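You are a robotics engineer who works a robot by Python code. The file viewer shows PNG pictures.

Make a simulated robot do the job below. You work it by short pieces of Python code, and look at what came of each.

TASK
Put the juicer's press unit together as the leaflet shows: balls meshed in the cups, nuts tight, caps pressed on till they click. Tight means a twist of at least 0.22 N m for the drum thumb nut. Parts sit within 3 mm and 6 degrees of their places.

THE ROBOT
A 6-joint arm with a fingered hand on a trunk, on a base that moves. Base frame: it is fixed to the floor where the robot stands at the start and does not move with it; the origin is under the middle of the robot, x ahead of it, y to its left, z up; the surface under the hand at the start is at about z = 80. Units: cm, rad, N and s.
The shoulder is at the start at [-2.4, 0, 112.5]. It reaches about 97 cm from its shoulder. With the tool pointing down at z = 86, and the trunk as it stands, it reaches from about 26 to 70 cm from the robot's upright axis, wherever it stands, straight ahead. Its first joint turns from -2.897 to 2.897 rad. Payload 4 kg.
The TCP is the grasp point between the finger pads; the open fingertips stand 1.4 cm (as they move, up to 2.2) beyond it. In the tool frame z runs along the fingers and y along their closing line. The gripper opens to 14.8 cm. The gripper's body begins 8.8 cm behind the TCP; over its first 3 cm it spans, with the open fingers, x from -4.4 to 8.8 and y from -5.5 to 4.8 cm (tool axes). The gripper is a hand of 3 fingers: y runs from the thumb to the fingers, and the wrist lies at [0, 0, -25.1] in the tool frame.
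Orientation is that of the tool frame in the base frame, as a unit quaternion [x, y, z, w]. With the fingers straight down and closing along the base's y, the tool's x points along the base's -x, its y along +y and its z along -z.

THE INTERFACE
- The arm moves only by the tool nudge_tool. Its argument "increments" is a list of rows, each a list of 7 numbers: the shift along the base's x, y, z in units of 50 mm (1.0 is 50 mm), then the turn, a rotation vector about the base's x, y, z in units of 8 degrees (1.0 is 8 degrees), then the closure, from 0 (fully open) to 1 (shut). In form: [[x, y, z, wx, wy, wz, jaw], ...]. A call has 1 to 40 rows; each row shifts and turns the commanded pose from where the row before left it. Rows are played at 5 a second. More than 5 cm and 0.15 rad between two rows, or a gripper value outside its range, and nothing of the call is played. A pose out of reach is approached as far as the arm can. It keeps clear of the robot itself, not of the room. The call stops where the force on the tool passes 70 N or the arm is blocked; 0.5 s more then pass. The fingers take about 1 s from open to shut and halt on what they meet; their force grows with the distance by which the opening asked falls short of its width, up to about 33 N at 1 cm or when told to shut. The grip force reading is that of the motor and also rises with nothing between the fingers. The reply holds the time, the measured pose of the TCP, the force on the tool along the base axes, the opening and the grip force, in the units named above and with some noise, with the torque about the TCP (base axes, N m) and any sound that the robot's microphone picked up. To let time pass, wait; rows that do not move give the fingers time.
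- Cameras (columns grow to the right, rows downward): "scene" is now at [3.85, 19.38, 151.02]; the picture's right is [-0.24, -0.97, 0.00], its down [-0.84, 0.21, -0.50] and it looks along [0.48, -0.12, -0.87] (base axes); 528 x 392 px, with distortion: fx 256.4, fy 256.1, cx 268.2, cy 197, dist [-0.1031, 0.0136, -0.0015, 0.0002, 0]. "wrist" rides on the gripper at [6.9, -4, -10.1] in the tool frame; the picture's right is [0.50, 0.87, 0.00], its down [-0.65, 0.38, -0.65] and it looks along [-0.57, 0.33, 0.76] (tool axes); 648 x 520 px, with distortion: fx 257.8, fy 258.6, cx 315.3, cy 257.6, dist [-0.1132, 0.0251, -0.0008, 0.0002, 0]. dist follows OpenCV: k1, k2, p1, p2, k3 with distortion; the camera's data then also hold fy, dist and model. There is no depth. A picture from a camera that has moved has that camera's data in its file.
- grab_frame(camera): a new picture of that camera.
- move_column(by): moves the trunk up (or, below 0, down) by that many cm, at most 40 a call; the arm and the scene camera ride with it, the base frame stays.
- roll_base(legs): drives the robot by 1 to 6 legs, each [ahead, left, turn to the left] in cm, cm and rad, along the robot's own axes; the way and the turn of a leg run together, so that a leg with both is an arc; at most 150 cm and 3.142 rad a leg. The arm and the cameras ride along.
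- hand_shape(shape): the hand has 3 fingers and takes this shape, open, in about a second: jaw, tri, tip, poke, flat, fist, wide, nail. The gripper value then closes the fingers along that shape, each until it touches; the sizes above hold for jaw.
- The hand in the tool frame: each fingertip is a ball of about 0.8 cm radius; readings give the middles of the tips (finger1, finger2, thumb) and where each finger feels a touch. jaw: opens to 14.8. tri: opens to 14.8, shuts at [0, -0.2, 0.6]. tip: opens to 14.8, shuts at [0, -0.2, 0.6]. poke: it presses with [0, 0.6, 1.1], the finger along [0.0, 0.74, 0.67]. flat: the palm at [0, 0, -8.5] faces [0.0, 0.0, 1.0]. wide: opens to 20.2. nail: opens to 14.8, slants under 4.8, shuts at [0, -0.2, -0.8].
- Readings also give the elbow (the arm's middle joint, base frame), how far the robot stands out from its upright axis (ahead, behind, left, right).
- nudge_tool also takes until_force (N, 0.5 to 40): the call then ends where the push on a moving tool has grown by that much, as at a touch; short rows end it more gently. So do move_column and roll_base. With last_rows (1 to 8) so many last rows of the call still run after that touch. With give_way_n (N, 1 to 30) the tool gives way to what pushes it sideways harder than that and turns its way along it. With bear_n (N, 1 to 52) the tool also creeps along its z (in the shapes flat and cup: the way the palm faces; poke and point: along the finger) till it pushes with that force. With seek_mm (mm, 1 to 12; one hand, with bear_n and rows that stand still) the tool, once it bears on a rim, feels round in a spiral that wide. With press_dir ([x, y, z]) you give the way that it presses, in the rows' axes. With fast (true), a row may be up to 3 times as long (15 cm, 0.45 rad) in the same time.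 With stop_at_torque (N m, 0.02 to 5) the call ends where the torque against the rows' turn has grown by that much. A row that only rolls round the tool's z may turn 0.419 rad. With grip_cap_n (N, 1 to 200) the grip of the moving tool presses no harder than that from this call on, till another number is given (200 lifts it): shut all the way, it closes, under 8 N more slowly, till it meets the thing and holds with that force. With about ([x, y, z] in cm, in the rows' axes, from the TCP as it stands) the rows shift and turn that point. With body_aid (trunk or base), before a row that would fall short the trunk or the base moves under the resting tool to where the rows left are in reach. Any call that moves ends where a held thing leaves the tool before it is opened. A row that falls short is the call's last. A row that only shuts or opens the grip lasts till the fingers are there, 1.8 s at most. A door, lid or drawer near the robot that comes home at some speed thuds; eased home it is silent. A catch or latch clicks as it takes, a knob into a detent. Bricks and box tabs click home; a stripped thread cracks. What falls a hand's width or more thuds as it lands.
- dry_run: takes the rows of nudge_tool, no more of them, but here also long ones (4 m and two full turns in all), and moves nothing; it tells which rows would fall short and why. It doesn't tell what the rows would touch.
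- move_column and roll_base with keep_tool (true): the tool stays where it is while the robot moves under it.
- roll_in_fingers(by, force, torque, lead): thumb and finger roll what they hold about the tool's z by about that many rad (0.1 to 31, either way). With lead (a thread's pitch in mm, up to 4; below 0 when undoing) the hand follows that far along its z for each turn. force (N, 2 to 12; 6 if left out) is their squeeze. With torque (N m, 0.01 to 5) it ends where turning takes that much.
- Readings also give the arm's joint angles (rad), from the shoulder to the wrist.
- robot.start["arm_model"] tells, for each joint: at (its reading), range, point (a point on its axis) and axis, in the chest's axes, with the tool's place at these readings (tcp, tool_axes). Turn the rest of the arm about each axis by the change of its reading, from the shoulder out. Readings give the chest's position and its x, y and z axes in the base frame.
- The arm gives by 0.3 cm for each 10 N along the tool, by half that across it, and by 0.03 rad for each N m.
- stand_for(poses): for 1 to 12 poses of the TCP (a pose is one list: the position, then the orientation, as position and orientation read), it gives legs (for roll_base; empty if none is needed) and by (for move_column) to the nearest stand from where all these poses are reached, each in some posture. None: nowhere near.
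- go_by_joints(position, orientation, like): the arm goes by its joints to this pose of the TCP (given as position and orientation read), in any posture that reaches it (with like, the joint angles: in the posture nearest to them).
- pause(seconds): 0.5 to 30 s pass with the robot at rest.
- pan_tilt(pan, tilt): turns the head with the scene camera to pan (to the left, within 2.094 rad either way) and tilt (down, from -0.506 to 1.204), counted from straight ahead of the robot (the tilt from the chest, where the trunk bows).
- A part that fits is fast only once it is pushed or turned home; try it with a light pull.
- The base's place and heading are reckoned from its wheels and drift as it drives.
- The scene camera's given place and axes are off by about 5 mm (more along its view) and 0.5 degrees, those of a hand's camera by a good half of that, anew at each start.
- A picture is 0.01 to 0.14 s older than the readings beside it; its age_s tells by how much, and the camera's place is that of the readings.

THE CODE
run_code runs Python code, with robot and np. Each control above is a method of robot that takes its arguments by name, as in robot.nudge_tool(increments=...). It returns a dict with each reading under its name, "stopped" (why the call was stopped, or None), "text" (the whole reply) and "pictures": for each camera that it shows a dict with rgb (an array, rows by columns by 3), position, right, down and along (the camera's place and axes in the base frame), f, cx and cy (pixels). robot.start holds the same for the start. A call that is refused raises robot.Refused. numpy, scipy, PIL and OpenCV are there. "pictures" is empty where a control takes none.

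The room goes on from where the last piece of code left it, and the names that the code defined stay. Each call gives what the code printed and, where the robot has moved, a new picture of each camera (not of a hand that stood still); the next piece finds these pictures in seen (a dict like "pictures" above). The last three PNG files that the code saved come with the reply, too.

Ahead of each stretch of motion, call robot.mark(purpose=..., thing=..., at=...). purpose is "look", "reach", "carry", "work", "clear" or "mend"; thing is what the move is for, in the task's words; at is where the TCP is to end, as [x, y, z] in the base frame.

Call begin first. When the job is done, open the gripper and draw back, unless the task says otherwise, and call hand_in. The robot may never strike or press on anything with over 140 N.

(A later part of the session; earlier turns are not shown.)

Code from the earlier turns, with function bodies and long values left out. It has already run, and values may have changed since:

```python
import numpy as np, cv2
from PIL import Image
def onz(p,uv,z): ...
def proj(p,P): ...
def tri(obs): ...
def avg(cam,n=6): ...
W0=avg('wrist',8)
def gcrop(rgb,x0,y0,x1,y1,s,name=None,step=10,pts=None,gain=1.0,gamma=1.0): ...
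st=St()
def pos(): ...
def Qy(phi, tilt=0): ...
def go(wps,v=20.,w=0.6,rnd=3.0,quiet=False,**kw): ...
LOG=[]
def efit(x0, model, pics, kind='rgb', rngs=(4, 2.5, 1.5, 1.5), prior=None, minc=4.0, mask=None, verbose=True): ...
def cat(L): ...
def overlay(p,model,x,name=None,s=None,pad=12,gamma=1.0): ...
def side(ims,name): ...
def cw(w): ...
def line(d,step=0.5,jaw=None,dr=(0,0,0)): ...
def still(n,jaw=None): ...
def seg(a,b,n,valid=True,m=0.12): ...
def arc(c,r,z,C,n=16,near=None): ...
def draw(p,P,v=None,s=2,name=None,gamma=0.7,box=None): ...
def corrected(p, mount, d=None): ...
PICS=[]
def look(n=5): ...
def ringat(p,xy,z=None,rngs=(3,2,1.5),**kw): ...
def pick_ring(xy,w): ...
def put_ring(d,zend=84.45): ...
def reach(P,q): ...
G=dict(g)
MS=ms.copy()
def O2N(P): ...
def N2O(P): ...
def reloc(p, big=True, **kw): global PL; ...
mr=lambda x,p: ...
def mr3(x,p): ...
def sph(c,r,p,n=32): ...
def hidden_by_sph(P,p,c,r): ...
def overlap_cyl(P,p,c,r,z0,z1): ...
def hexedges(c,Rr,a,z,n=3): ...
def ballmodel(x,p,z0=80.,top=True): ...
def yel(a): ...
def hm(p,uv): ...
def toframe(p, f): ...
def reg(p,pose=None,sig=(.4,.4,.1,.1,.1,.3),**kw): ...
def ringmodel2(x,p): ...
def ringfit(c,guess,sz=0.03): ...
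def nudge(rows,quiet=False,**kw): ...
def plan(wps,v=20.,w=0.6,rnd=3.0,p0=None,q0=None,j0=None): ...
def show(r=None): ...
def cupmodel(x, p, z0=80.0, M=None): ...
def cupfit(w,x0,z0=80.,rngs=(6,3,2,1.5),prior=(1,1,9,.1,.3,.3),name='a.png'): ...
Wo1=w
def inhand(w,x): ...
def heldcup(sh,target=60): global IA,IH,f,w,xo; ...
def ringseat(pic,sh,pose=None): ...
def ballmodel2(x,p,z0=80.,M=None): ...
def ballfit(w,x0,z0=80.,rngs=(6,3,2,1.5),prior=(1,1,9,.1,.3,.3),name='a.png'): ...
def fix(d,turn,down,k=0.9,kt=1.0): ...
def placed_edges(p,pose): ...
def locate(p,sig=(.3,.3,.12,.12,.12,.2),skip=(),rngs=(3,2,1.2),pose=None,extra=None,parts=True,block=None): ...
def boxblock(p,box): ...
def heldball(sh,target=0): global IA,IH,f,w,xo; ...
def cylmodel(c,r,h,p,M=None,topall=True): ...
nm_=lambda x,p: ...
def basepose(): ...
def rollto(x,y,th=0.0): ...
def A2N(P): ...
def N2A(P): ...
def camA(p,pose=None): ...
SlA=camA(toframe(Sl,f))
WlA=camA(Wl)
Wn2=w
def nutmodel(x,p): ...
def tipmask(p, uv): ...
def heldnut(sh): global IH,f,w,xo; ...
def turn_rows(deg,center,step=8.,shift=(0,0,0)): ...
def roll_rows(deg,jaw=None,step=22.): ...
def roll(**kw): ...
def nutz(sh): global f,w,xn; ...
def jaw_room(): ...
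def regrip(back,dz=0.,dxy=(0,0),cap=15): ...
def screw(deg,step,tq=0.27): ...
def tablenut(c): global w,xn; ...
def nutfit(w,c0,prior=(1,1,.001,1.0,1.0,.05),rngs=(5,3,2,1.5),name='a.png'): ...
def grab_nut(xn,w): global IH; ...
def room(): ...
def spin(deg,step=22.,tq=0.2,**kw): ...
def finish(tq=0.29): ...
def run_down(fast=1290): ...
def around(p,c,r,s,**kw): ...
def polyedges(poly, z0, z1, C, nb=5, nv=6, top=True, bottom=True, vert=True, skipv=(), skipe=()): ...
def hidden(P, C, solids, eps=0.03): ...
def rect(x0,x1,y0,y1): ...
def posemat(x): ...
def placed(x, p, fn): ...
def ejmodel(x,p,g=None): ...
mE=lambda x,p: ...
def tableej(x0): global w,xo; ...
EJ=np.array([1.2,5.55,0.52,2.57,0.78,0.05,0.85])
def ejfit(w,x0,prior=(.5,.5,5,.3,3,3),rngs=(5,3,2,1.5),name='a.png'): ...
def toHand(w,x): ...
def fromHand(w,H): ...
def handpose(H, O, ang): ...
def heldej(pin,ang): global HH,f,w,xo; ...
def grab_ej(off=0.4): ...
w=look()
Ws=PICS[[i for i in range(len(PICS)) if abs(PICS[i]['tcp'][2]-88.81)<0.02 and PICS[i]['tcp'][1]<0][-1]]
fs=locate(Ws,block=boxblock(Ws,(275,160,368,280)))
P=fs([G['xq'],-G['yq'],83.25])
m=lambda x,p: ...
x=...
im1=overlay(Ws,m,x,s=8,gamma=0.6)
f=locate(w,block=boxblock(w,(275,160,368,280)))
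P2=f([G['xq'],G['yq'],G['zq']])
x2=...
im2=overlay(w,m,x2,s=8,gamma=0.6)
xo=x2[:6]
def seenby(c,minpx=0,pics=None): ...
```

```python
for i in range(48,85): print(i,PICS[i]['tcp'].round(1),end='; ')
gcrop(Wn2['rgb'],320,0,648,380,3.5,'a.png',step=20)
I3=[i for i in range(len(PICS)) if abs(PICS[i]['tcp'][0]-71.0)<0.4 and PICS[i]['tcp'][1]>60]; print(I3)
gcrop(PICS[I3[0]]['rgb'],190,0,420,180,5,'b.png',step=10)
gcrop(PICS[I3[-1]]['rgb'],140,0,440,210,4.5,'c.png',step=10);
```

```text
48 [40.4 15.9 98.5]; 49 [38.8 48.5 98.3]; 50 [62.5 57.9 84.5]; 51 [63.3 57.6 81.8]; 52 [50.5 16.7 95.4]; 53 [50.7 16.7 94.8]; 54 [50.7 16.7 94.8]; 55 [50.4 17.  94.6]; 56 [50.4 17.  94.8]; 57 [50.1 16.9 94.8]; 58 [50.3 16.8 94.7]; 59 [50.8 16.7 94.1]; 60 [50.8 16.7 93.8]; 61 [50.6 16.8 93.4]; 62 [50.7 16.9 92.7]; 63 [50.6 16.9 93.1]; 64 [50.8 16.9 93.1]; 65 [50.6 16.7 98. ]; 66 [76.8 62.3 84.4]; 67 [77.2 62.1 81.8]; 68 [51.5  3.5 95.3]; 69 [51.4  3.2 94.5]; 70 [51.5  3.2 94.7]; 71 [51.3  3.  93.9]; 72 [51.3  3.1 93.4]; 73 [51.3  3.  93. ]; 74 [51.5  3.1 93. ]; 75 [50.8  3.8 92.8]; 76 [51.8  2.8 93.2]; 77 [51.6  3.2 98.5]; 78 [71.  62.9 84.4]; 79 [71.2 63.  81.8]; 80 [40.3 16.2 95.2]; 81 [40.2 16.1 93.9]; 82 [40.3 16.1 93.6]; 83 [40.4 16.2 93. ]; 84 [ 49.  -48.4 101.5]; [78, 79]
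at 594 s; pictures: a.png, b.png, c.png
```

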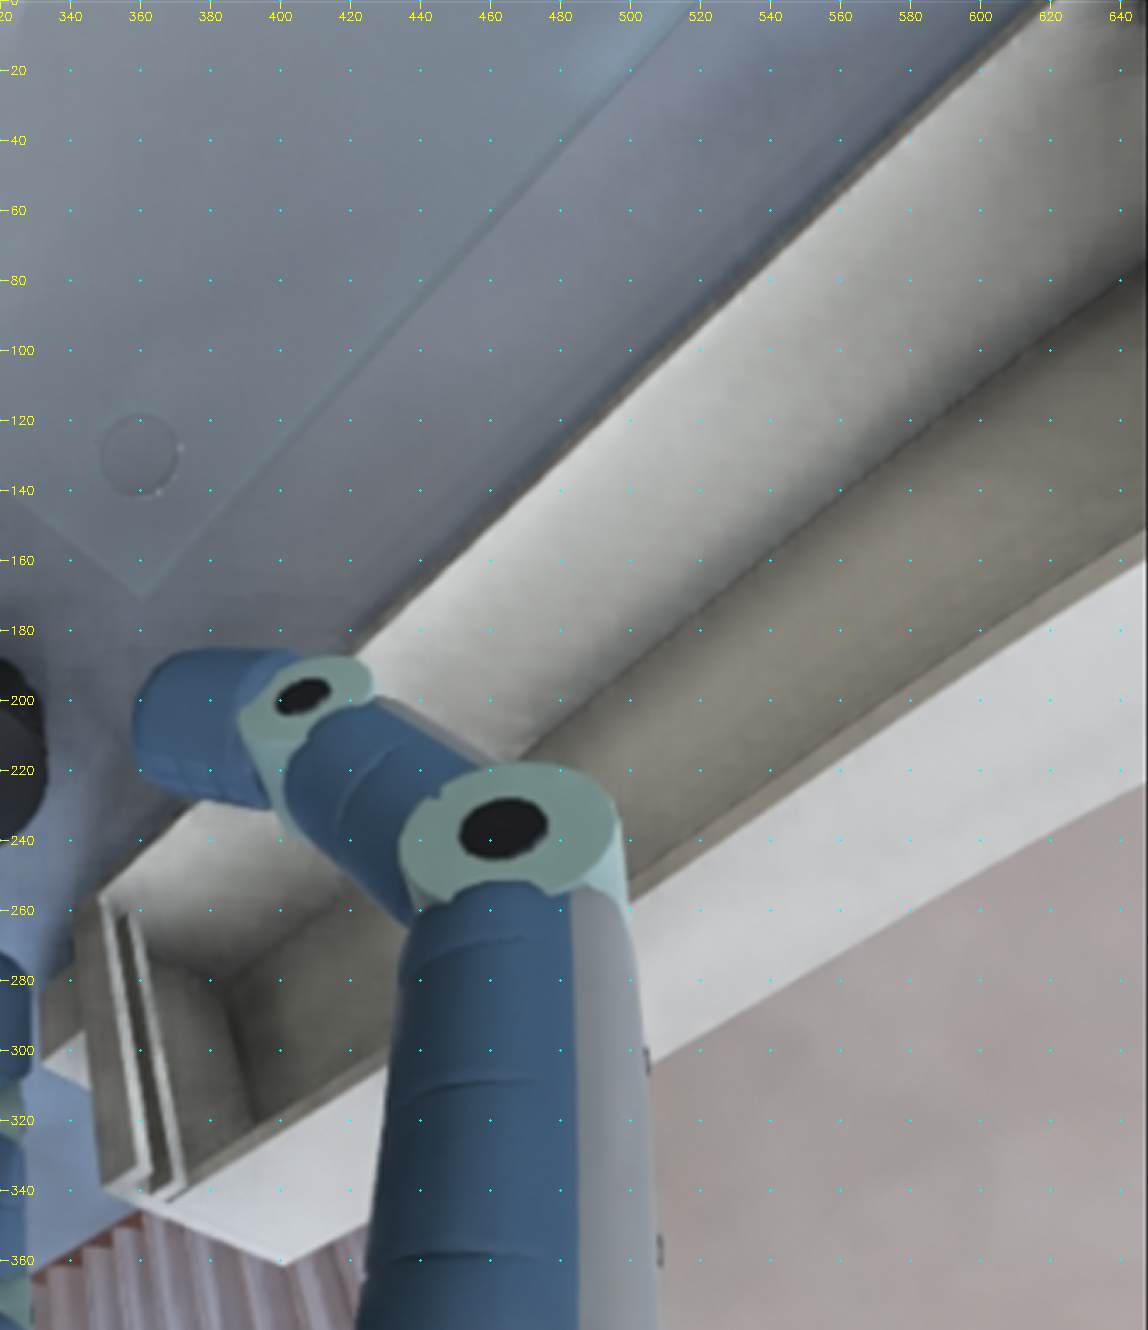

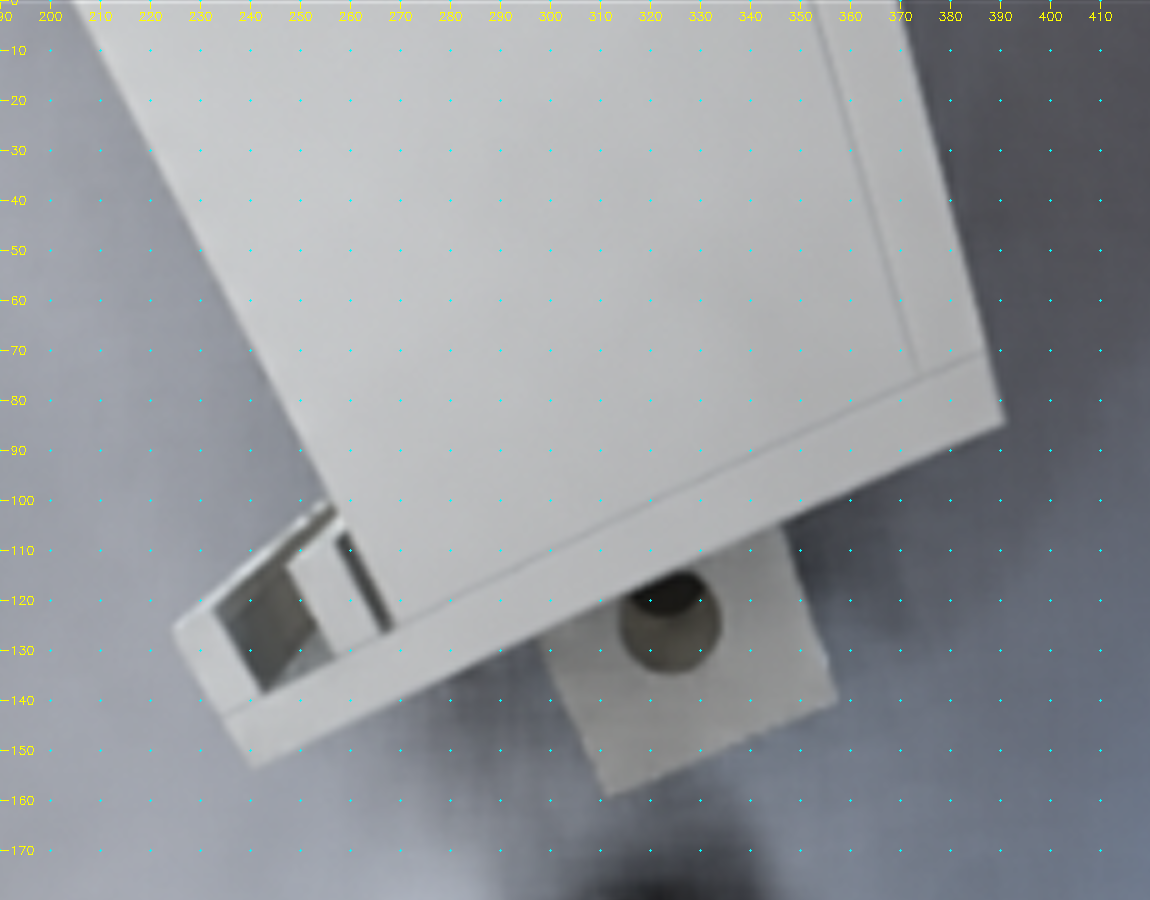

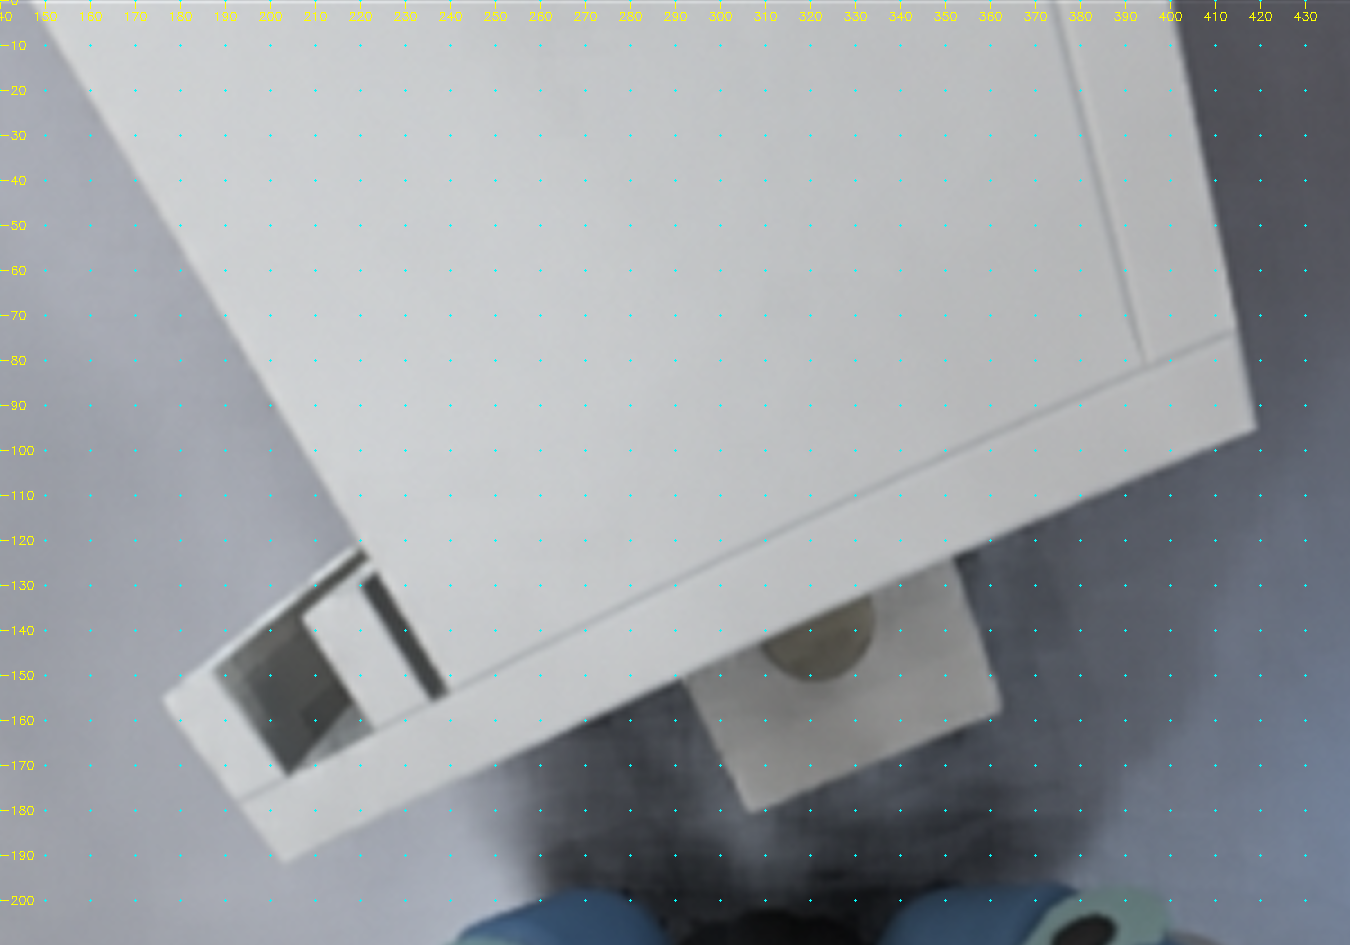

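```python
robot.mark(purpose='clear',thing='second green ejector',at=[30,31,98.5])
cB=A2N([32.25,61.65,83]); print(cB)
b=basepose(); T=np.r_[cB[:2]-(np.array([10,22.])-b[:2]),98.5]
rows=still(2,cw(3.4))+plan([(st.pc+[0,0.15,3],None,cw(3.6)),(st.pc+[-0.5,1.5,9.5],None,cw(6)),(T,Qy(-144.6),cw(6.5))],v=18,w=0.7,rnd=2,j0=cw(3.4))
print(len(rows),robot.dry_run(increments=rows)['text'][:100])
nudge(rows)
robot.mark(purpose='reach',thing='blue holder',at=[cB[0],cB[1],98.5])
rollto(10,22); st.pc=pos()
s=corrected(avg('scene',8),MS)
f=locate(s,sig=(1.5,1.5,.1,.1,.1,1.5),rngs=(6,4,2,1.2)); print(f([0,0,88.]),locate.th)
w=look(); WB0=w; SM=s
Image.fromarray(s['rgb']).resize((1056,784),Image.LANCZOS).save('a.png')
```

```text
[31.76 61.95 83.  ]
13 every row is in reach
fingertips at the last pose, as now bent (base frame): [[31.4, 29.7, 98.0], [2
t 597.4 p [29.47, 30.49, 98.63] phi -145.2 zax [0. 0.] F [0.2, 0.1, 0.6] T [0.03, -0.02, 0.02] w 6.64 gf 0.0
   | stops so far: 1
   err [-0.16 -0.25  0.13]
t 600.8 p [32.14, 61.95, 98.72] phi -145.6 zax [-0.    0.11] F [0.0, -0.3, 0.2] T [0.03, -0.05, -0.01] w 6.64 gf 0.0
   | stops so far: 1
base [10.36 22.53 -0.  ] err [-0.18 -0.42  0.22]
rigid [ 0.61 -1.35  0.01  0.   -0.   -1.77] sd [0.12 0.25 0.1  0.1  0.1  0.63] n 30 med 0.41 inl 0.57
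[46.81  8.56 88.01] 2.2107694917716323
at 601 s; pictures: scene, wrist, a.png
```

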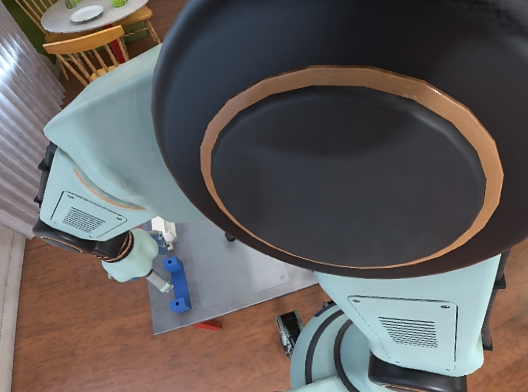

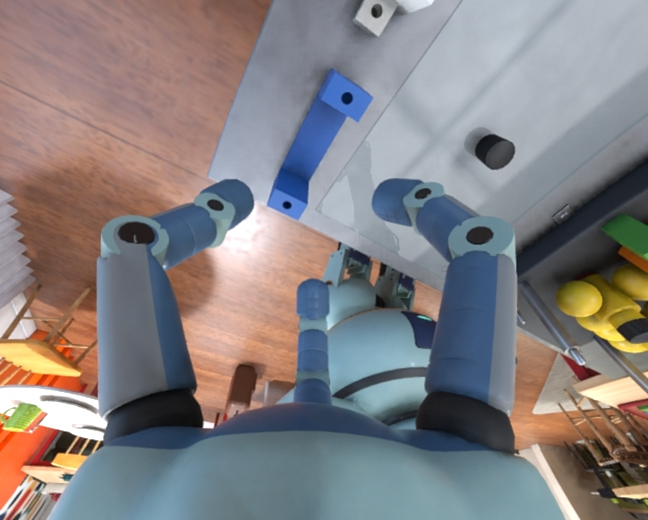

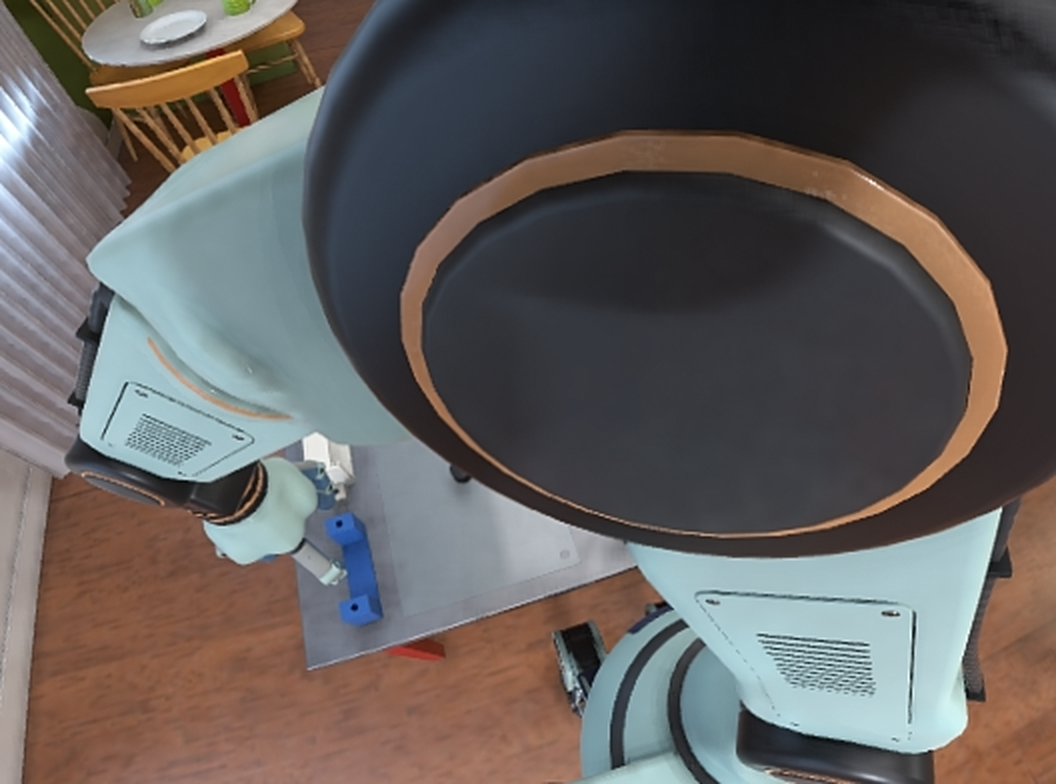

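```python
side([gcrop(w['rgb'],250,55,390,230,5,gamma=0.7),around(SM,[32,62,83],40,10,gamma=0.7)],'a.png')
print(tri([(w,[347.5,98.5]),(SM,[172,262])]),tri([(w,[287,205.5]),(SM,[178,304])]))
```

```text
(array([37.53, 62.19, 84.41]), [array([ 1.27, -0.33]), array([-0.21,  0.35])]) (array([26.31, 61.32, 85.3 ]), [array([ 0.72, -0.06]), array([-0.22,  0.22])])
at 601 s; pictures: a.png
```

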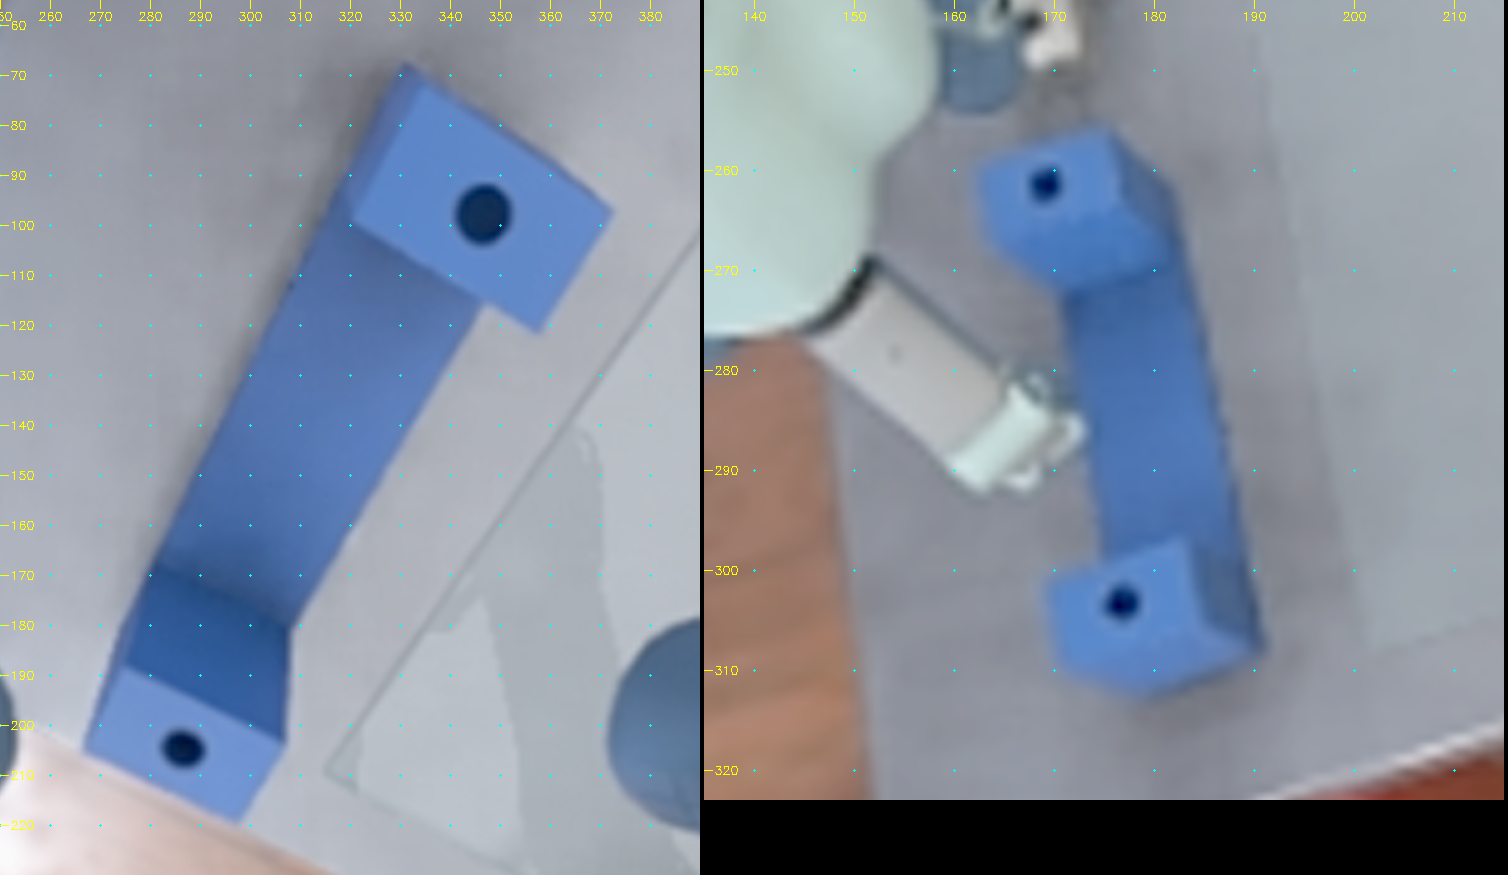

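```python
for z in (84.5,85,85.5):
    A=np.array([onz(w,uv,z) for uv in ([346.7,97.8],[286.7,204.7],[335,72],[372.5,97],[358,122],[320,99.5])]); print(z,A[:,:2].round(2).tolist(),np.linalg.norm(A[0]-A[1]).round(2),np.linalg.norm(A[2]-A[3]).round(2),np.linalg.norm(A[4]-A[3]).round(2))
BL=np.array([5.5,1.2,1.8,5.0,0.8,0.45])  # hole offset, upright half length, half width, height, bridge thickness, hole radius
def bluemodel(x,p,g=None):
    e,l,hw,h,t,r=BL if g is None else g
    def fn(C):
        U=[rect(s*e-l,s*e+l,-hw,hw) for s in (1,-1)]; B=rect(-e+l,e-l,-hw,hw)
        L=[polyedges(U[0],0,h,C,5,5),polyedges(U[1],0,h,C,5,5),polyedges(B,0,t,C,14,1,vert=False,skipe=(1,3))]
        for s in (1,-1): L.append(arc([s*e,0],r,h,C,14)); L.append(seg([s*(e-l),-hw,t],[s*(e-l),hw,t],4))
        P,T,v=cat(L); v=v&~hidden(P,C,[(U[0],0,h),(U[1],0,h),(rect(-e,e,-hw,hw),0,t)])
        v&=~((np.abs(np.abs(P[:,0])-(e-l))<1e-6)&(P[:,2]<t-1e-6))
        return P,T,v
    return placed(x,p,fn)
m=lambda x,p: bluemodel(np.r_[x[:4],0,0],p,x[4:])
x=efit([31.9,61.75,4.5,79.95,*BL],m,[w],rngs=(6,4,2,1.5),mask=hm,prior=[1,1,3,.05,.02,.3,.3,1,.5,.1]); im1=overlay(w,m,x,s=5,gamma=0.7)
x2=efit(x,m,[SM],rngs=(2,1.5),prior=[1,1,3,.05,.02,.02,.02,.3,.3,.01]); side([im1,overlay(SM,m,x2,s=11,gamma=0.7)],'a.png')
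```

```text
84.5 [[37.45, 62.36], [25.9, 61.28], [38.4, 64.29], [38.76, 60.65], [36.51, 60.36], [36.07, 64.11]] 11.6 3.66 2.27
85 [[37.48, 62.45], [26.17, 61.39], [38.41, 64.34], [38.76, 60.77], [36.56, 60.49], [36.13, 64.16]] 11.36 3.59 2.22
85.5 [[37.51, 62.53], [26.43, 61.49], [38.42, 64.38], [38.76, 60.89], [36.6, 60.61], [36.18, 64.21]] 11.12 3.51 2.17
fit [32.047, 62.081, 5.253, 79.947, 5.498, 1.095, 1.803, 5.831, 0.311, 0.436] n 141 med|r| 0.19 inl 0.89
fit [31.945, 61.855, 5.218, 79.946, 5.493, 1.089, 1.823, 5.917, 0.315, 0.422] n 151 med|r| 0.18 inl 0.92
at 601 s; pictures: a.png
```

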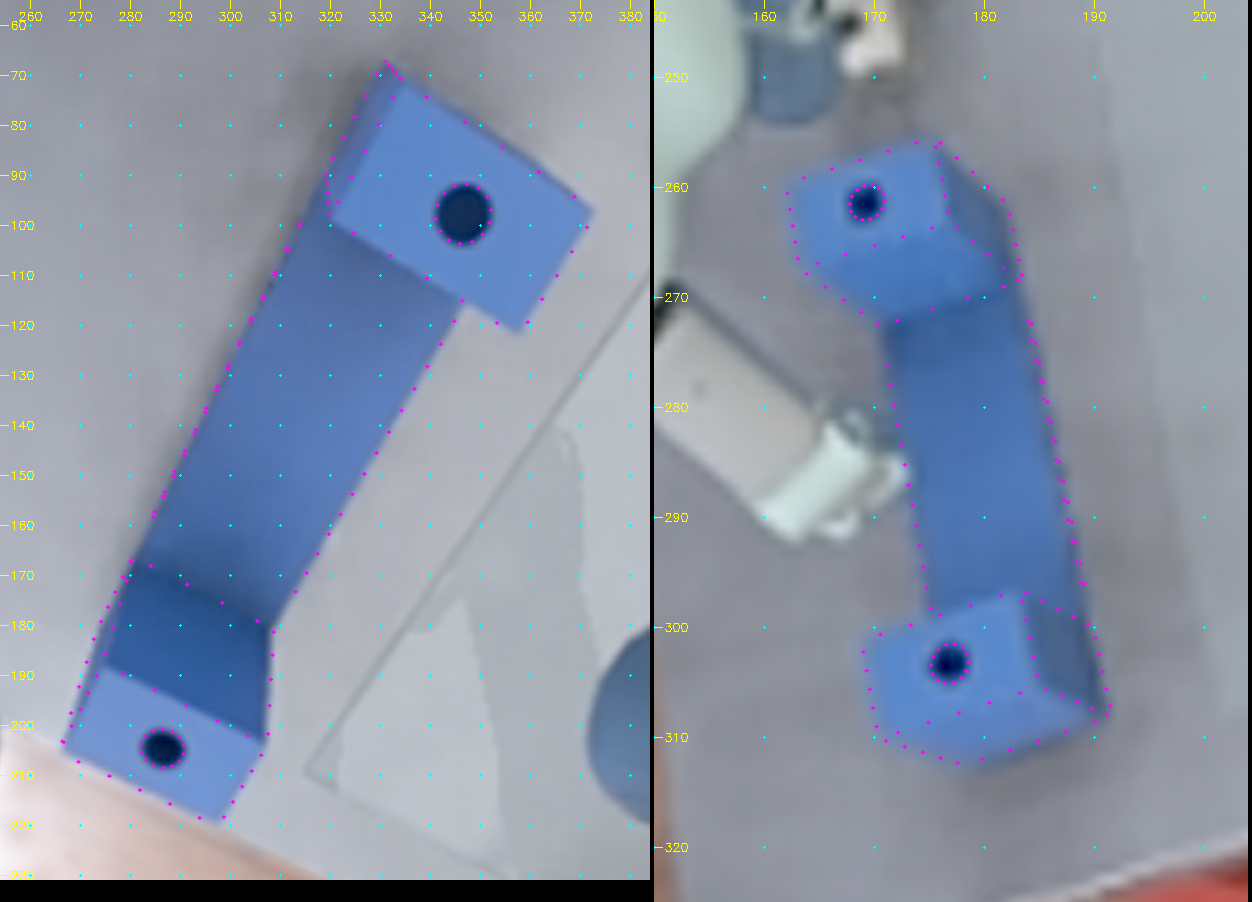

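```python
BL=x[4:].copy(); BL[4]=0.33; xB=np.r_[x[:4],0,0]
last=None
for i,l in enumerate(LOG):
    r=l['r']; key=(r.get('shape'),round(r['grip_force']/5))
    if key!=last and r['grip_force']>3: print(i,r['time_s'],r.get('shape'),r['grip_width'],r['grip_force'],r['fingertips'],r.get('touch'),r['contact_force'])
    last=key
Image.fromarray(np.hstack([W0['rgb'],Wo1['rgb']])).save('a.png')
```

```text
3 13.9 nail 3.94 5.6 [[1.81, 1.09, -0.88], [-1.81, 0.96, -0.89], [0.0, -2.95, -0.97]] [[1.48, 0.55, -0.28], [-1.43, 0.74, -0.29], [0.03, -2.3, -0.34]] [-0.4, -1.4, 2.7]
12 36.4 nail 3.83 5.0 [[1.8, 0.99, -0.91], [-1.69, 1.02, -0.91], [-0.01, -3.12, -0.78]] [[1.37, 0.69, -0.6], [-1.31, 0.47, -0.58], [0.01, -2.47, -0.7]] [-0.3, 0.3, 4.3]
18 57.7 tip 3.36 4.6 [[2.12, 1.17, 0.59], [-2.14, 1.28, 0.54], [0.03, -2.27, 0.61]] [[1.71, 0.96, 0.93], [-1.66, 1.04, 0.7], [0.0, -1.85, 0.81]] [-0.2, 0.1, 2.7]
26 74.5 tip 2.83 3.7 [[2.02, 1.18, 0.62], [-1.72, 0.92, 0.48], [0.01, -2.07, 0.49]] [[1.57, 0.78, 0.81], [-1.35, 0.97, 1.29], [-0.08, -2.02, 1.29]] [-0.9, -0.3, -0.1]
30 84.9 tip 3.35 9.1 [[2.01, 1.19, 0.63], [-2.01, 1.26, 0.59], [0.03, -2.45, 0.5]] [[1.58, 0.89, 0.69], [-1.53, 0.85, 0.71], [0.0, -1.87, 0.71]] [0.5, 0.4, 2.9]
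31 88.7 tip 3.29 5.0 [[2.01, 1.19, 0.63], [-2.08, 1.08, 0.48], [0.03, -2.45, 0.5]] [[1.59, 0.82, 0.88], [-1.58, 0.85, 0.95], [-0.05, -1.89, 0.7]] [0.4, 0.5, -0.1]
33 94.5 tip 3.12 9.3 [[1.68, 0.87, 0.37], [-1.71, 0.87, 0.44], [-0.03, -1.98, 0.46]] [[1.71, 0.47, 1.29], [-1.44, 1.07, 1.3], [-0.4, -2.08, 1.33]] [0.0, 0.3, 0.6]
37 103.2 tip 4.98 20.0 [[2.82, 1.58, 0.47], [-2.71, 1.64, 0.52], [-0.05, -3.18, 0.46]] [[2.39, 1.43, 0.51], [-2.27, 1.38, 0.46], [0.03, -2.66, 0.5]] [-0.8, 0.3, -0.1]
44 123.1 tip 4.95 19.9 [[3.0, 1.69, 0.47], [-2.72, 1.62, 0.52], [0.02, -3.07, 0.55]] [[2.61, 1.33, 0.49], [-2.39, 1.24, 0.6], [-0.09, -2.59, 0.49]] [0.2, 0.7, 0.6]
51 142.8 tip 4.3 20.0 [[2.45, 1.53, 0.57], [-2.29, 1.24, 0.5], [-0.03, -2.68, 0.44]] [[2.2, 1.21, 0.55], [-1.78, 1.22, 0.52], [0.22, -2.28, 0.57]] [0.6, 0.3, -0.6]
58 161.3 tip 4.32 19.4 [[2.74, 1.57, 0.6], [-2.16, 1.06, 0.42], [0.0, -2.62, 0.51]] [[2.29, 1.17, 0.47], [-1.68, 1.03, 0.41], [0.24, -2.2, 0.5]] [0.4, -0.7, 0.3]
65 187.5 tip 2.75 10.4 [[2.08, 1.08, 0.61], [-2.08, 1.12, 0.58], [0.04, -1.89, 0.58]] [[1.38, 0.98, 0.55], [-1.59, 0.91, 0.59], [-0.12, -1.41, 0.46]] [-0.2, 0.0, -0.7]
77 279.9 tip 2.81 17.6 [[1.91, 1.14, 0.45], [-1.89, 1.2, 0.61], [-0.01, -2.15, 0.58]] [[1.5, 0.88, 0.57], [-1.43, 0.8, 0.59], [0.0, -1.57, 0.56]] [0.6, -0.4, -0.7]
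78 288.4 tip 2.75 24.9 [[1.78, 1.08, 0.45], [-1.92, 0.99, 0.64], [-0.01, -2.15, 0.58]] [[1.35, 0.79, 0.52], [-1.45, 0.8, 0.56], [-0.03, -1.62, 0.55]] [-0.4, -2.5, -0.8]
80 301.2 tip 2.77 15.1 [[1.99, 1.13, 0.5], [-1.79, 1.09, 0.5], [-0.04, -2.12, 0.62]] [[1.45, 0.93, 0.52], [-1.41, 0.76, 0.52], [0.03, -1.65, 0.56]] [1.0, -1.4, 0.1]
87 315.2 tip 2.89 11.4 [[1.91, 0.94, 0.55], [-2.16, 1.12, 0.55], [0.02, -1.99, 0.53]] [[1.44, 0.83, 0.49], [-1.73, 0.75, 0.63], [0.11, -1.5, 0.44]] [0.1, 0.1, 0.0]
88 319.6 tip 2.83 12.9 [[1.84, 1.06, 0.63], [-2.13, 1.23, 0.62], [0.02, -1.99, 0.53]] [[1.32, 0.82, 0.64], [-1.66, 0.98, 0.64], [0.09, -1.49, 0.45]] [-0.5, 0.0, -0.6]
92 340.0 tip 2.94 10.2 [[1.88, 0.97, 0.65], [-1.92, 1.25, 0.51], [0.02, -1.99, 0.53]] [[1.4, 0.73, 0.51], [-1.59, 0.92, 0.44], [0.01, -1.53, 0.49]] [0.4, 1.8, -1.1]
102 394.3 tip 2.2 14.8 [[1.71, 0.27, 0.42], [-1.28, 1.48, 0.52], [0.01, -1.83, 0.56]] [[1.42, 0.35, 0.5], [-1.21, 1.4, 0.48], [-0.1, -1.55, 0.56]] [3.5, -2.8, 0.0]
103 400.0 tip 2.97 12.4 [[1.38, 0.98, 0.26], [-1.53, 1.14, 0.52], [-0.07, -2.0, 0.46]] None [-8.7, 0.4, 7.8]
104 403.2 tip 2.62 14.8 [[1.2, 0.47, 0.15], [-0.68, 1.64, 0.31], [0.03, -1.93, 0.51]] [[1.04, 0.3, 0.36], [-0.74, 1.35, 0.31], [0.04, -1.82, 0.53]] [-6.9, 7.8, -0.7]
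111 417.0 tip 2.75 15.5 [[1.96, 1.15, 0.56], [-1.83, 1.03, 0.66], [-0.03, -2.04, 0.47]] [[1.61, 0.89, 0.65], [-1.4, 0.85, 0.67], [0.06, -1.43, 0.5]] [-1.9, 1.9, 0.8]
117 428.2 tip 2.95 12.8 [[1.84, 1.04, 0.46], [-2.03, 1.11, 0.45], [-0.04, -2.07, 0.54]] [[1.21, 0.87, 0.46], [-1.57, 0.77, 0.59], [0.0, -1.67, 0.52]] [-0.1, -0.3, 0.3]
121 444.9 tip 2.96 8.7 [[1.86, 1.13, 0.61], [-1.89, 1.07, 0.54], [0.0, -2.25, 0.57]] [[1.33, 0.83, 0.6], [-1.4, 0.86, 0.56], [-0.02, -1.58, 0.63]] [0.3, -1.8, 0.5]
124 459.3 tip 2.85 12.6 [[1.88, 1.12, 0.59], [-1.89, 1.1, 0.49], [0.01, -2.13, 0.54]] [[1.4, 0.81, 0.58], [-1.47, 0.81, 0.54], [0.06, -1.6, 0.62]] [-1.4, -2.1, -2.7]
125 466.2 tip 2.94 9.0 [[1.87, 1.11, 0.51], [-2.02, 1.14, 0.42], [0.01, -2.13, 0.54]] [[1.42, 0.96, 0.46], [-1.5, 0.85, 0.48], [-0.04, -1.56, 0.57]] [-0.3, 0.1, 1.4]
127 475.5 tip 2.77 12.9 [[1.92, 1.18, 0.62], [-1.87, 1.06, 0.53], [0.04, -2.05, 0.64]] [[1.46, 0.91, 0.59], [-1.53, 0.77, 0.42], [0.04, -1.58, 0.6]] [-0.9, -0.8, -0.5]
133 500.5 tip 2.93 12.9 [[1.9, 1.06, 0.5], [-1.88, 1.16, 0.52], [-0.06, -2.08, 0.46]] [[1.43, 0.9, 0.53], [-1.4, 0.75, 0.5], [-0.07, -1.59, 0.53]] [-0.6, -0.1, 1.3]
137 518.5 tip 2.95 7.9 [[1.95, 1.14, 0.64], [-1.75, 1.03, 0.6], [-0.08, -2.18, 0.56]] [[1.53, 0.98, 0.63], [-1.39, 0.67, 0.55], [0.0, -1.59, 0.54]] [-0.6, -0.2, -0.4]
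144 555.5 tip 3.13 14.8 [[1.96, 1.13, 0.46], [-1.74, 1.14, 0.56], [0.05, -2.23, 0.47]] [[1.38, 0.9, 0.44], [-1.41, 0.82, 0.54], [0.15, -1.65, 0.46]] [0.0, -0.5, -0.4]
148 564.5 tip 2.16 11.8 [[1.9, 0.89, 0.55], [-1.85, 0.79, 0.61], [0.0, -1.41, 0.53]] [[1.34, 0.88, 0.59], [-1.21, 0.77, 0.57], [-0.01, -0.94, 0.53]] [-0.7, 0.1, -0.5]
155 583.4 tip 2.13 12.0 [[1.69, 0.9, 0.45], [-1.89, 1.02, 0.47], [0.0, -1.09, 0.35]] [[1.3, 0.97, 0.5], [-1.4, 0.97, 0.58], [0.0, -0.67, 0.56]] [-0.5, -0.3, -0.3]
at 601 s; pictures: a.png
```

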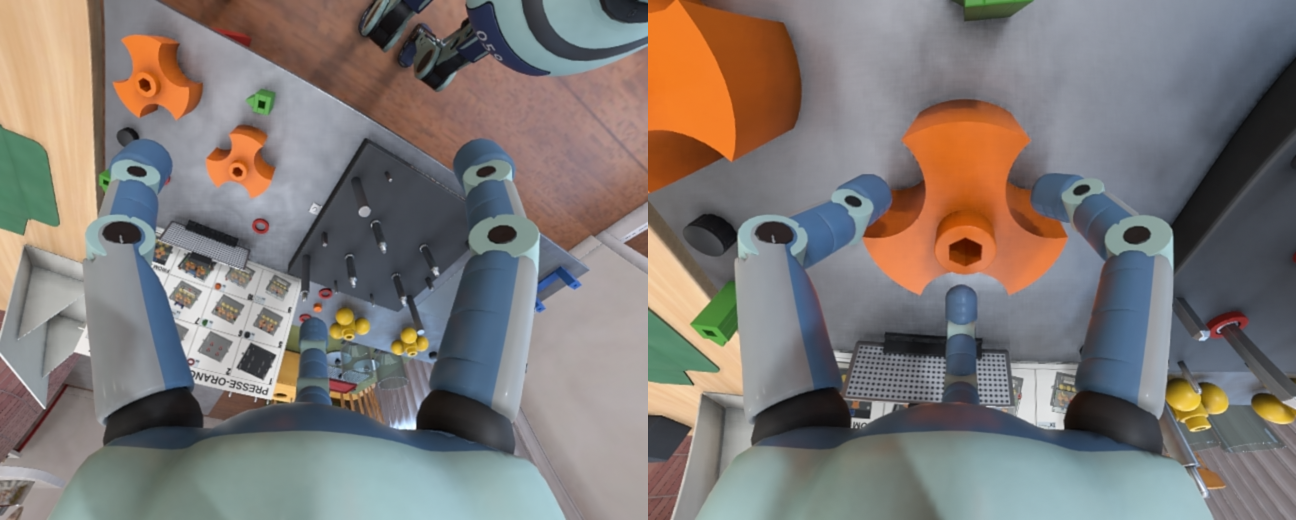

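```python
a=np.radians(xB[2]); ea=np.array([np.cos(a),np.sin(a),0]); eb=np.array([-np.sin(a),np.cos(a),0])
T=np.r_[xB[:2],85.35]+5.5*ea+1.1*eb; q=Qy(xB[2]+90+120)
robot.mark(purpose='reach',thing='blue holder',at=T.tolist())
go([(np.r_[T[:2],91],q,cw(5.6)),(np.r_[T[:2],87],q),(T,q,cw(4.8))],v=10,rnd=1.5)
w=look(); xo=efit(xB,bluemodel,[w],rngs=(6,4,2,1.5),mask=hm,prior=[.5,.5,2,.15,.01,.01]); overlay(w,bluemodel,xo,'a.png',gamma=0.7)
d=np.r_[xo[:2],xo[3]]+5.5*ea+1.1*eb-w['tcp']; print(d@ea,d@eb,d[2])
```

```text
t 603.5 p [37.48, 63.69, 85.13] phi -145.6 zax [-0.    0.11] F [-0.3, -0.1, -0.8] T [-0.03, 0.0, 0.04] w 4.96 gf 0.1
   | stops so far: 1
   err [ 0.06  0.01 -0.22]
fit [31.956, 62.037, 5.388, 79.777, 0.003, 0.0] n 128 med|r| 0.20 inl 0.75
-0.15181547907821596 -0.04016181186120852 -5.353387891400715
at 603 s; pictures: scene, wrist, a.png
```

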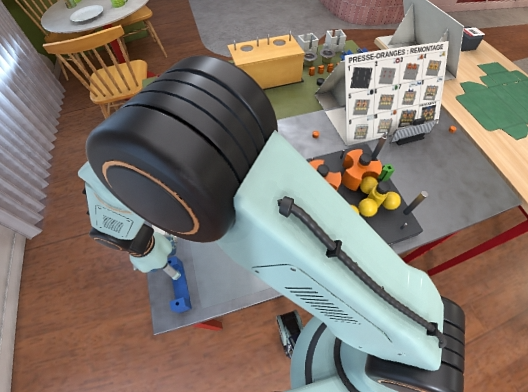

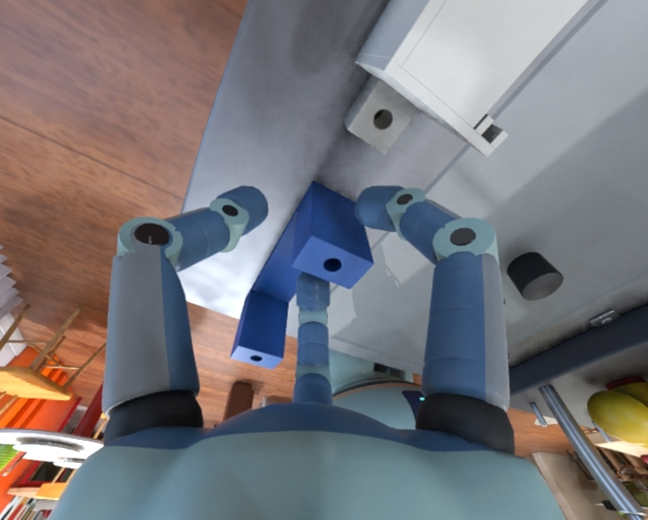

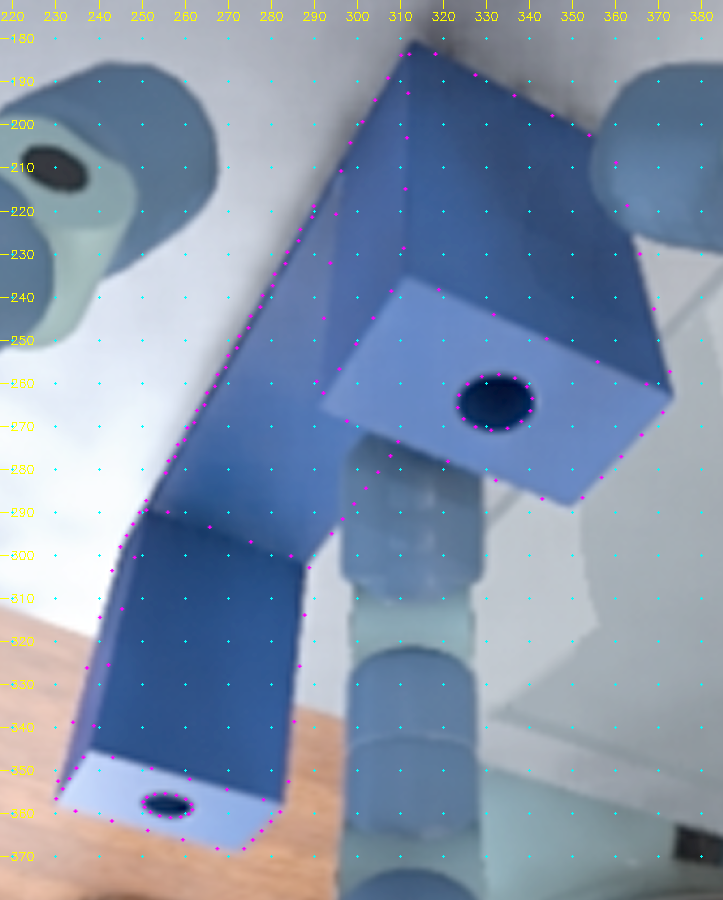

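```python
WB1=w
x=efit([*xo[:4],*BL],m,[w],rngs=(3,2,1.5,1.2),mask=hm,prior=[1,1,3,.2,.005,.05,.05,.2,.1,.05],minc=3); BL=x[4:].copy(); xo=np.r_[x[:4],0,0]
nudge(line(-0.14*ea,0.5,jaw=cw(4.0))+still(3,1.0),grip_cap_n=16); print(st.r['fingertips'])
def partfit(model,w,x0,prior=(.5,.5,3,.3,3,3),rngs=(6,4,2,1.5),mask=None,name='a.png',**kw):
    x=efit(x0,model,[w],rngs=rngs,mask=mask or tipmask,prior=prior,minc=2.5,**kw); overlay(w,model,x,name,gamma=0.8); return x
def fmask(p,uv): return tipmask(p,uv)&~((uv[:,0]>292)&(uv[:,0]<332)&(uv[:,1]>285))
w=look(); xo=partfit(bluemodel,w,xo,mask=fmask); HH=toHand(w,xo)
s=corrected(avg('scene',8),MS)
f=locate(s,sig=(1.5,1.5,.1,.1,.1,1.5),rngs=(6,4,2,1.2),block=lambda P:P[:,1]>2); print(f([0,0,88.]),locate.th); draw(s,locate.P,locate.v,s=4,name='b.png',box=(280,110,470,270))
```

```text
fit [31.975, 62.042, 5.348, 79.677, 5.498, 1.079, 1.781, 5.947, 0.44, 0.439] n 127 med|r| 0.12 inl 0.84
t 606.2 p [37.18, 63.87, 85.02] phi -145.6 zax [-0.    0.11] F [0.2, 0.1, -0.8] T [-0.02, 0.0, 0.03] w 1.69 gf 14.0
   | mean force: [0.01, -0.14, 0.17]
   | touch: [[1.18, 0.88, 0.49], [-1.02, 0.72, 0.5], [0.02, -0.35, 0.42]]
   | stops so far: 1
   err [-0.1   0.2  -0.33]
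[[1.81, 0.88, 0.38], [-1.43, 0.86, 0.54], [-0.04, -0.95, 0.41]]
fit [31.877, 62.185, 4.682, 79.61, 1.068, -0.084] n 112 med|r| 0.19 inl 0.92
rigid [-0.02 -0.06  0.01  0.   -0.01 -0.03] sd [0.06 0.07 0.09 0.1  0.1  0.19] n 214 med 0.17 inl 0.93
[46.18  9.85 88.01] 3.958622984534675
at 606 s; pictures: scene, wrist, a.png, b.png
```

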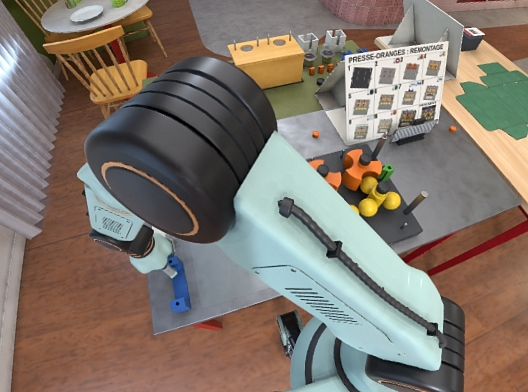

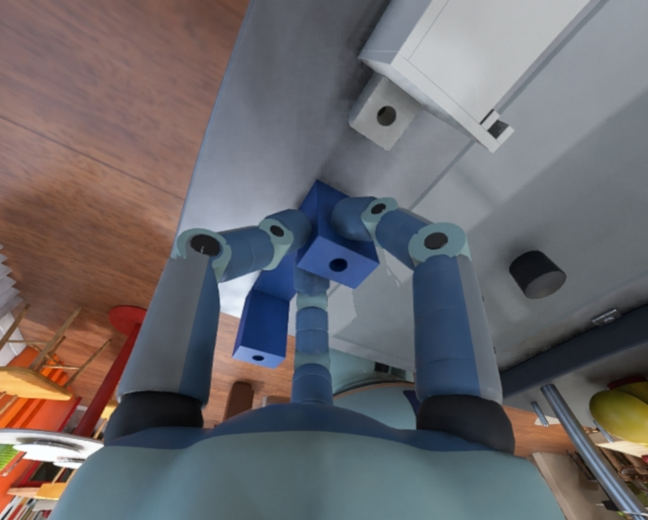

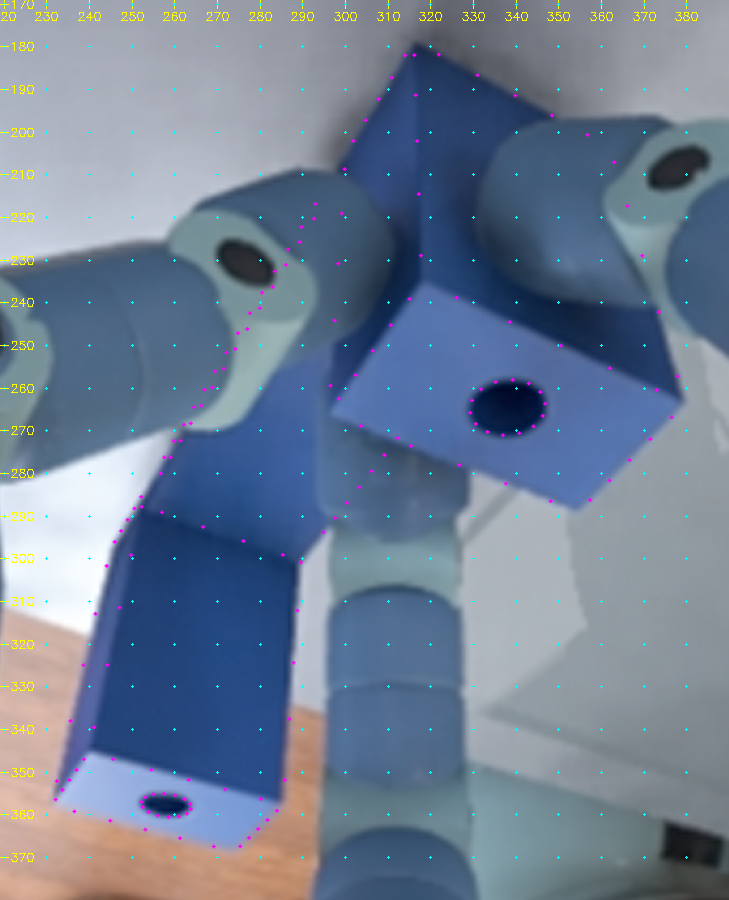

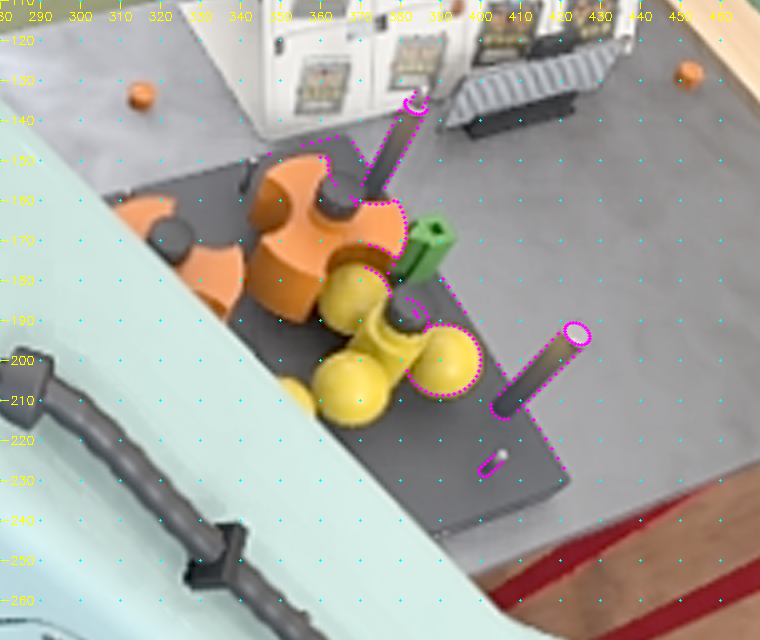

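```python
PL=np.array([46.18,9.87,3.96])
robot.mark(purpose='carry',thing='blue holder to the rear pins',at=[60.3,5.3,93.3])
go([(st.pc+[0,0,3.5],None)],v=6)
w=look(); xo=partfit(bluemodel,w,fromHand(w,HH),mask=fmask,rngs=(10,7,4,2,1.5),prior=(1,1,4,1,6,6)); HH=toHand(w,xo); print(st.r['fingertips'])
```

```text
t 607.9 p [37.23, 63.81, 88.79] phi -145.9 zax [-0.12  0.11] F [0.2, 0.1, -1.3] T [0.02, -0.06, -0.02] w 1.75 gf 16.2
   | touch: [[1.18, 1.1, 0.44], [-1.08, 0.79, 0.54], [0.03, -0.4, 0.35]]
   | stops so far: 1
   err [-0.05  0.14 -0.06]
fit [32.142, 62.639, 1.354, 83.005, 3.877, -4.23] n 109 med|r| 0.14 inl 0.93
[[1.67, 0.99, 0.48], [-1.61, 0.71, 0.42], [0.0, -0.9, 0.43]]
at 608 s; pictures: scene, wrist, a.png
```

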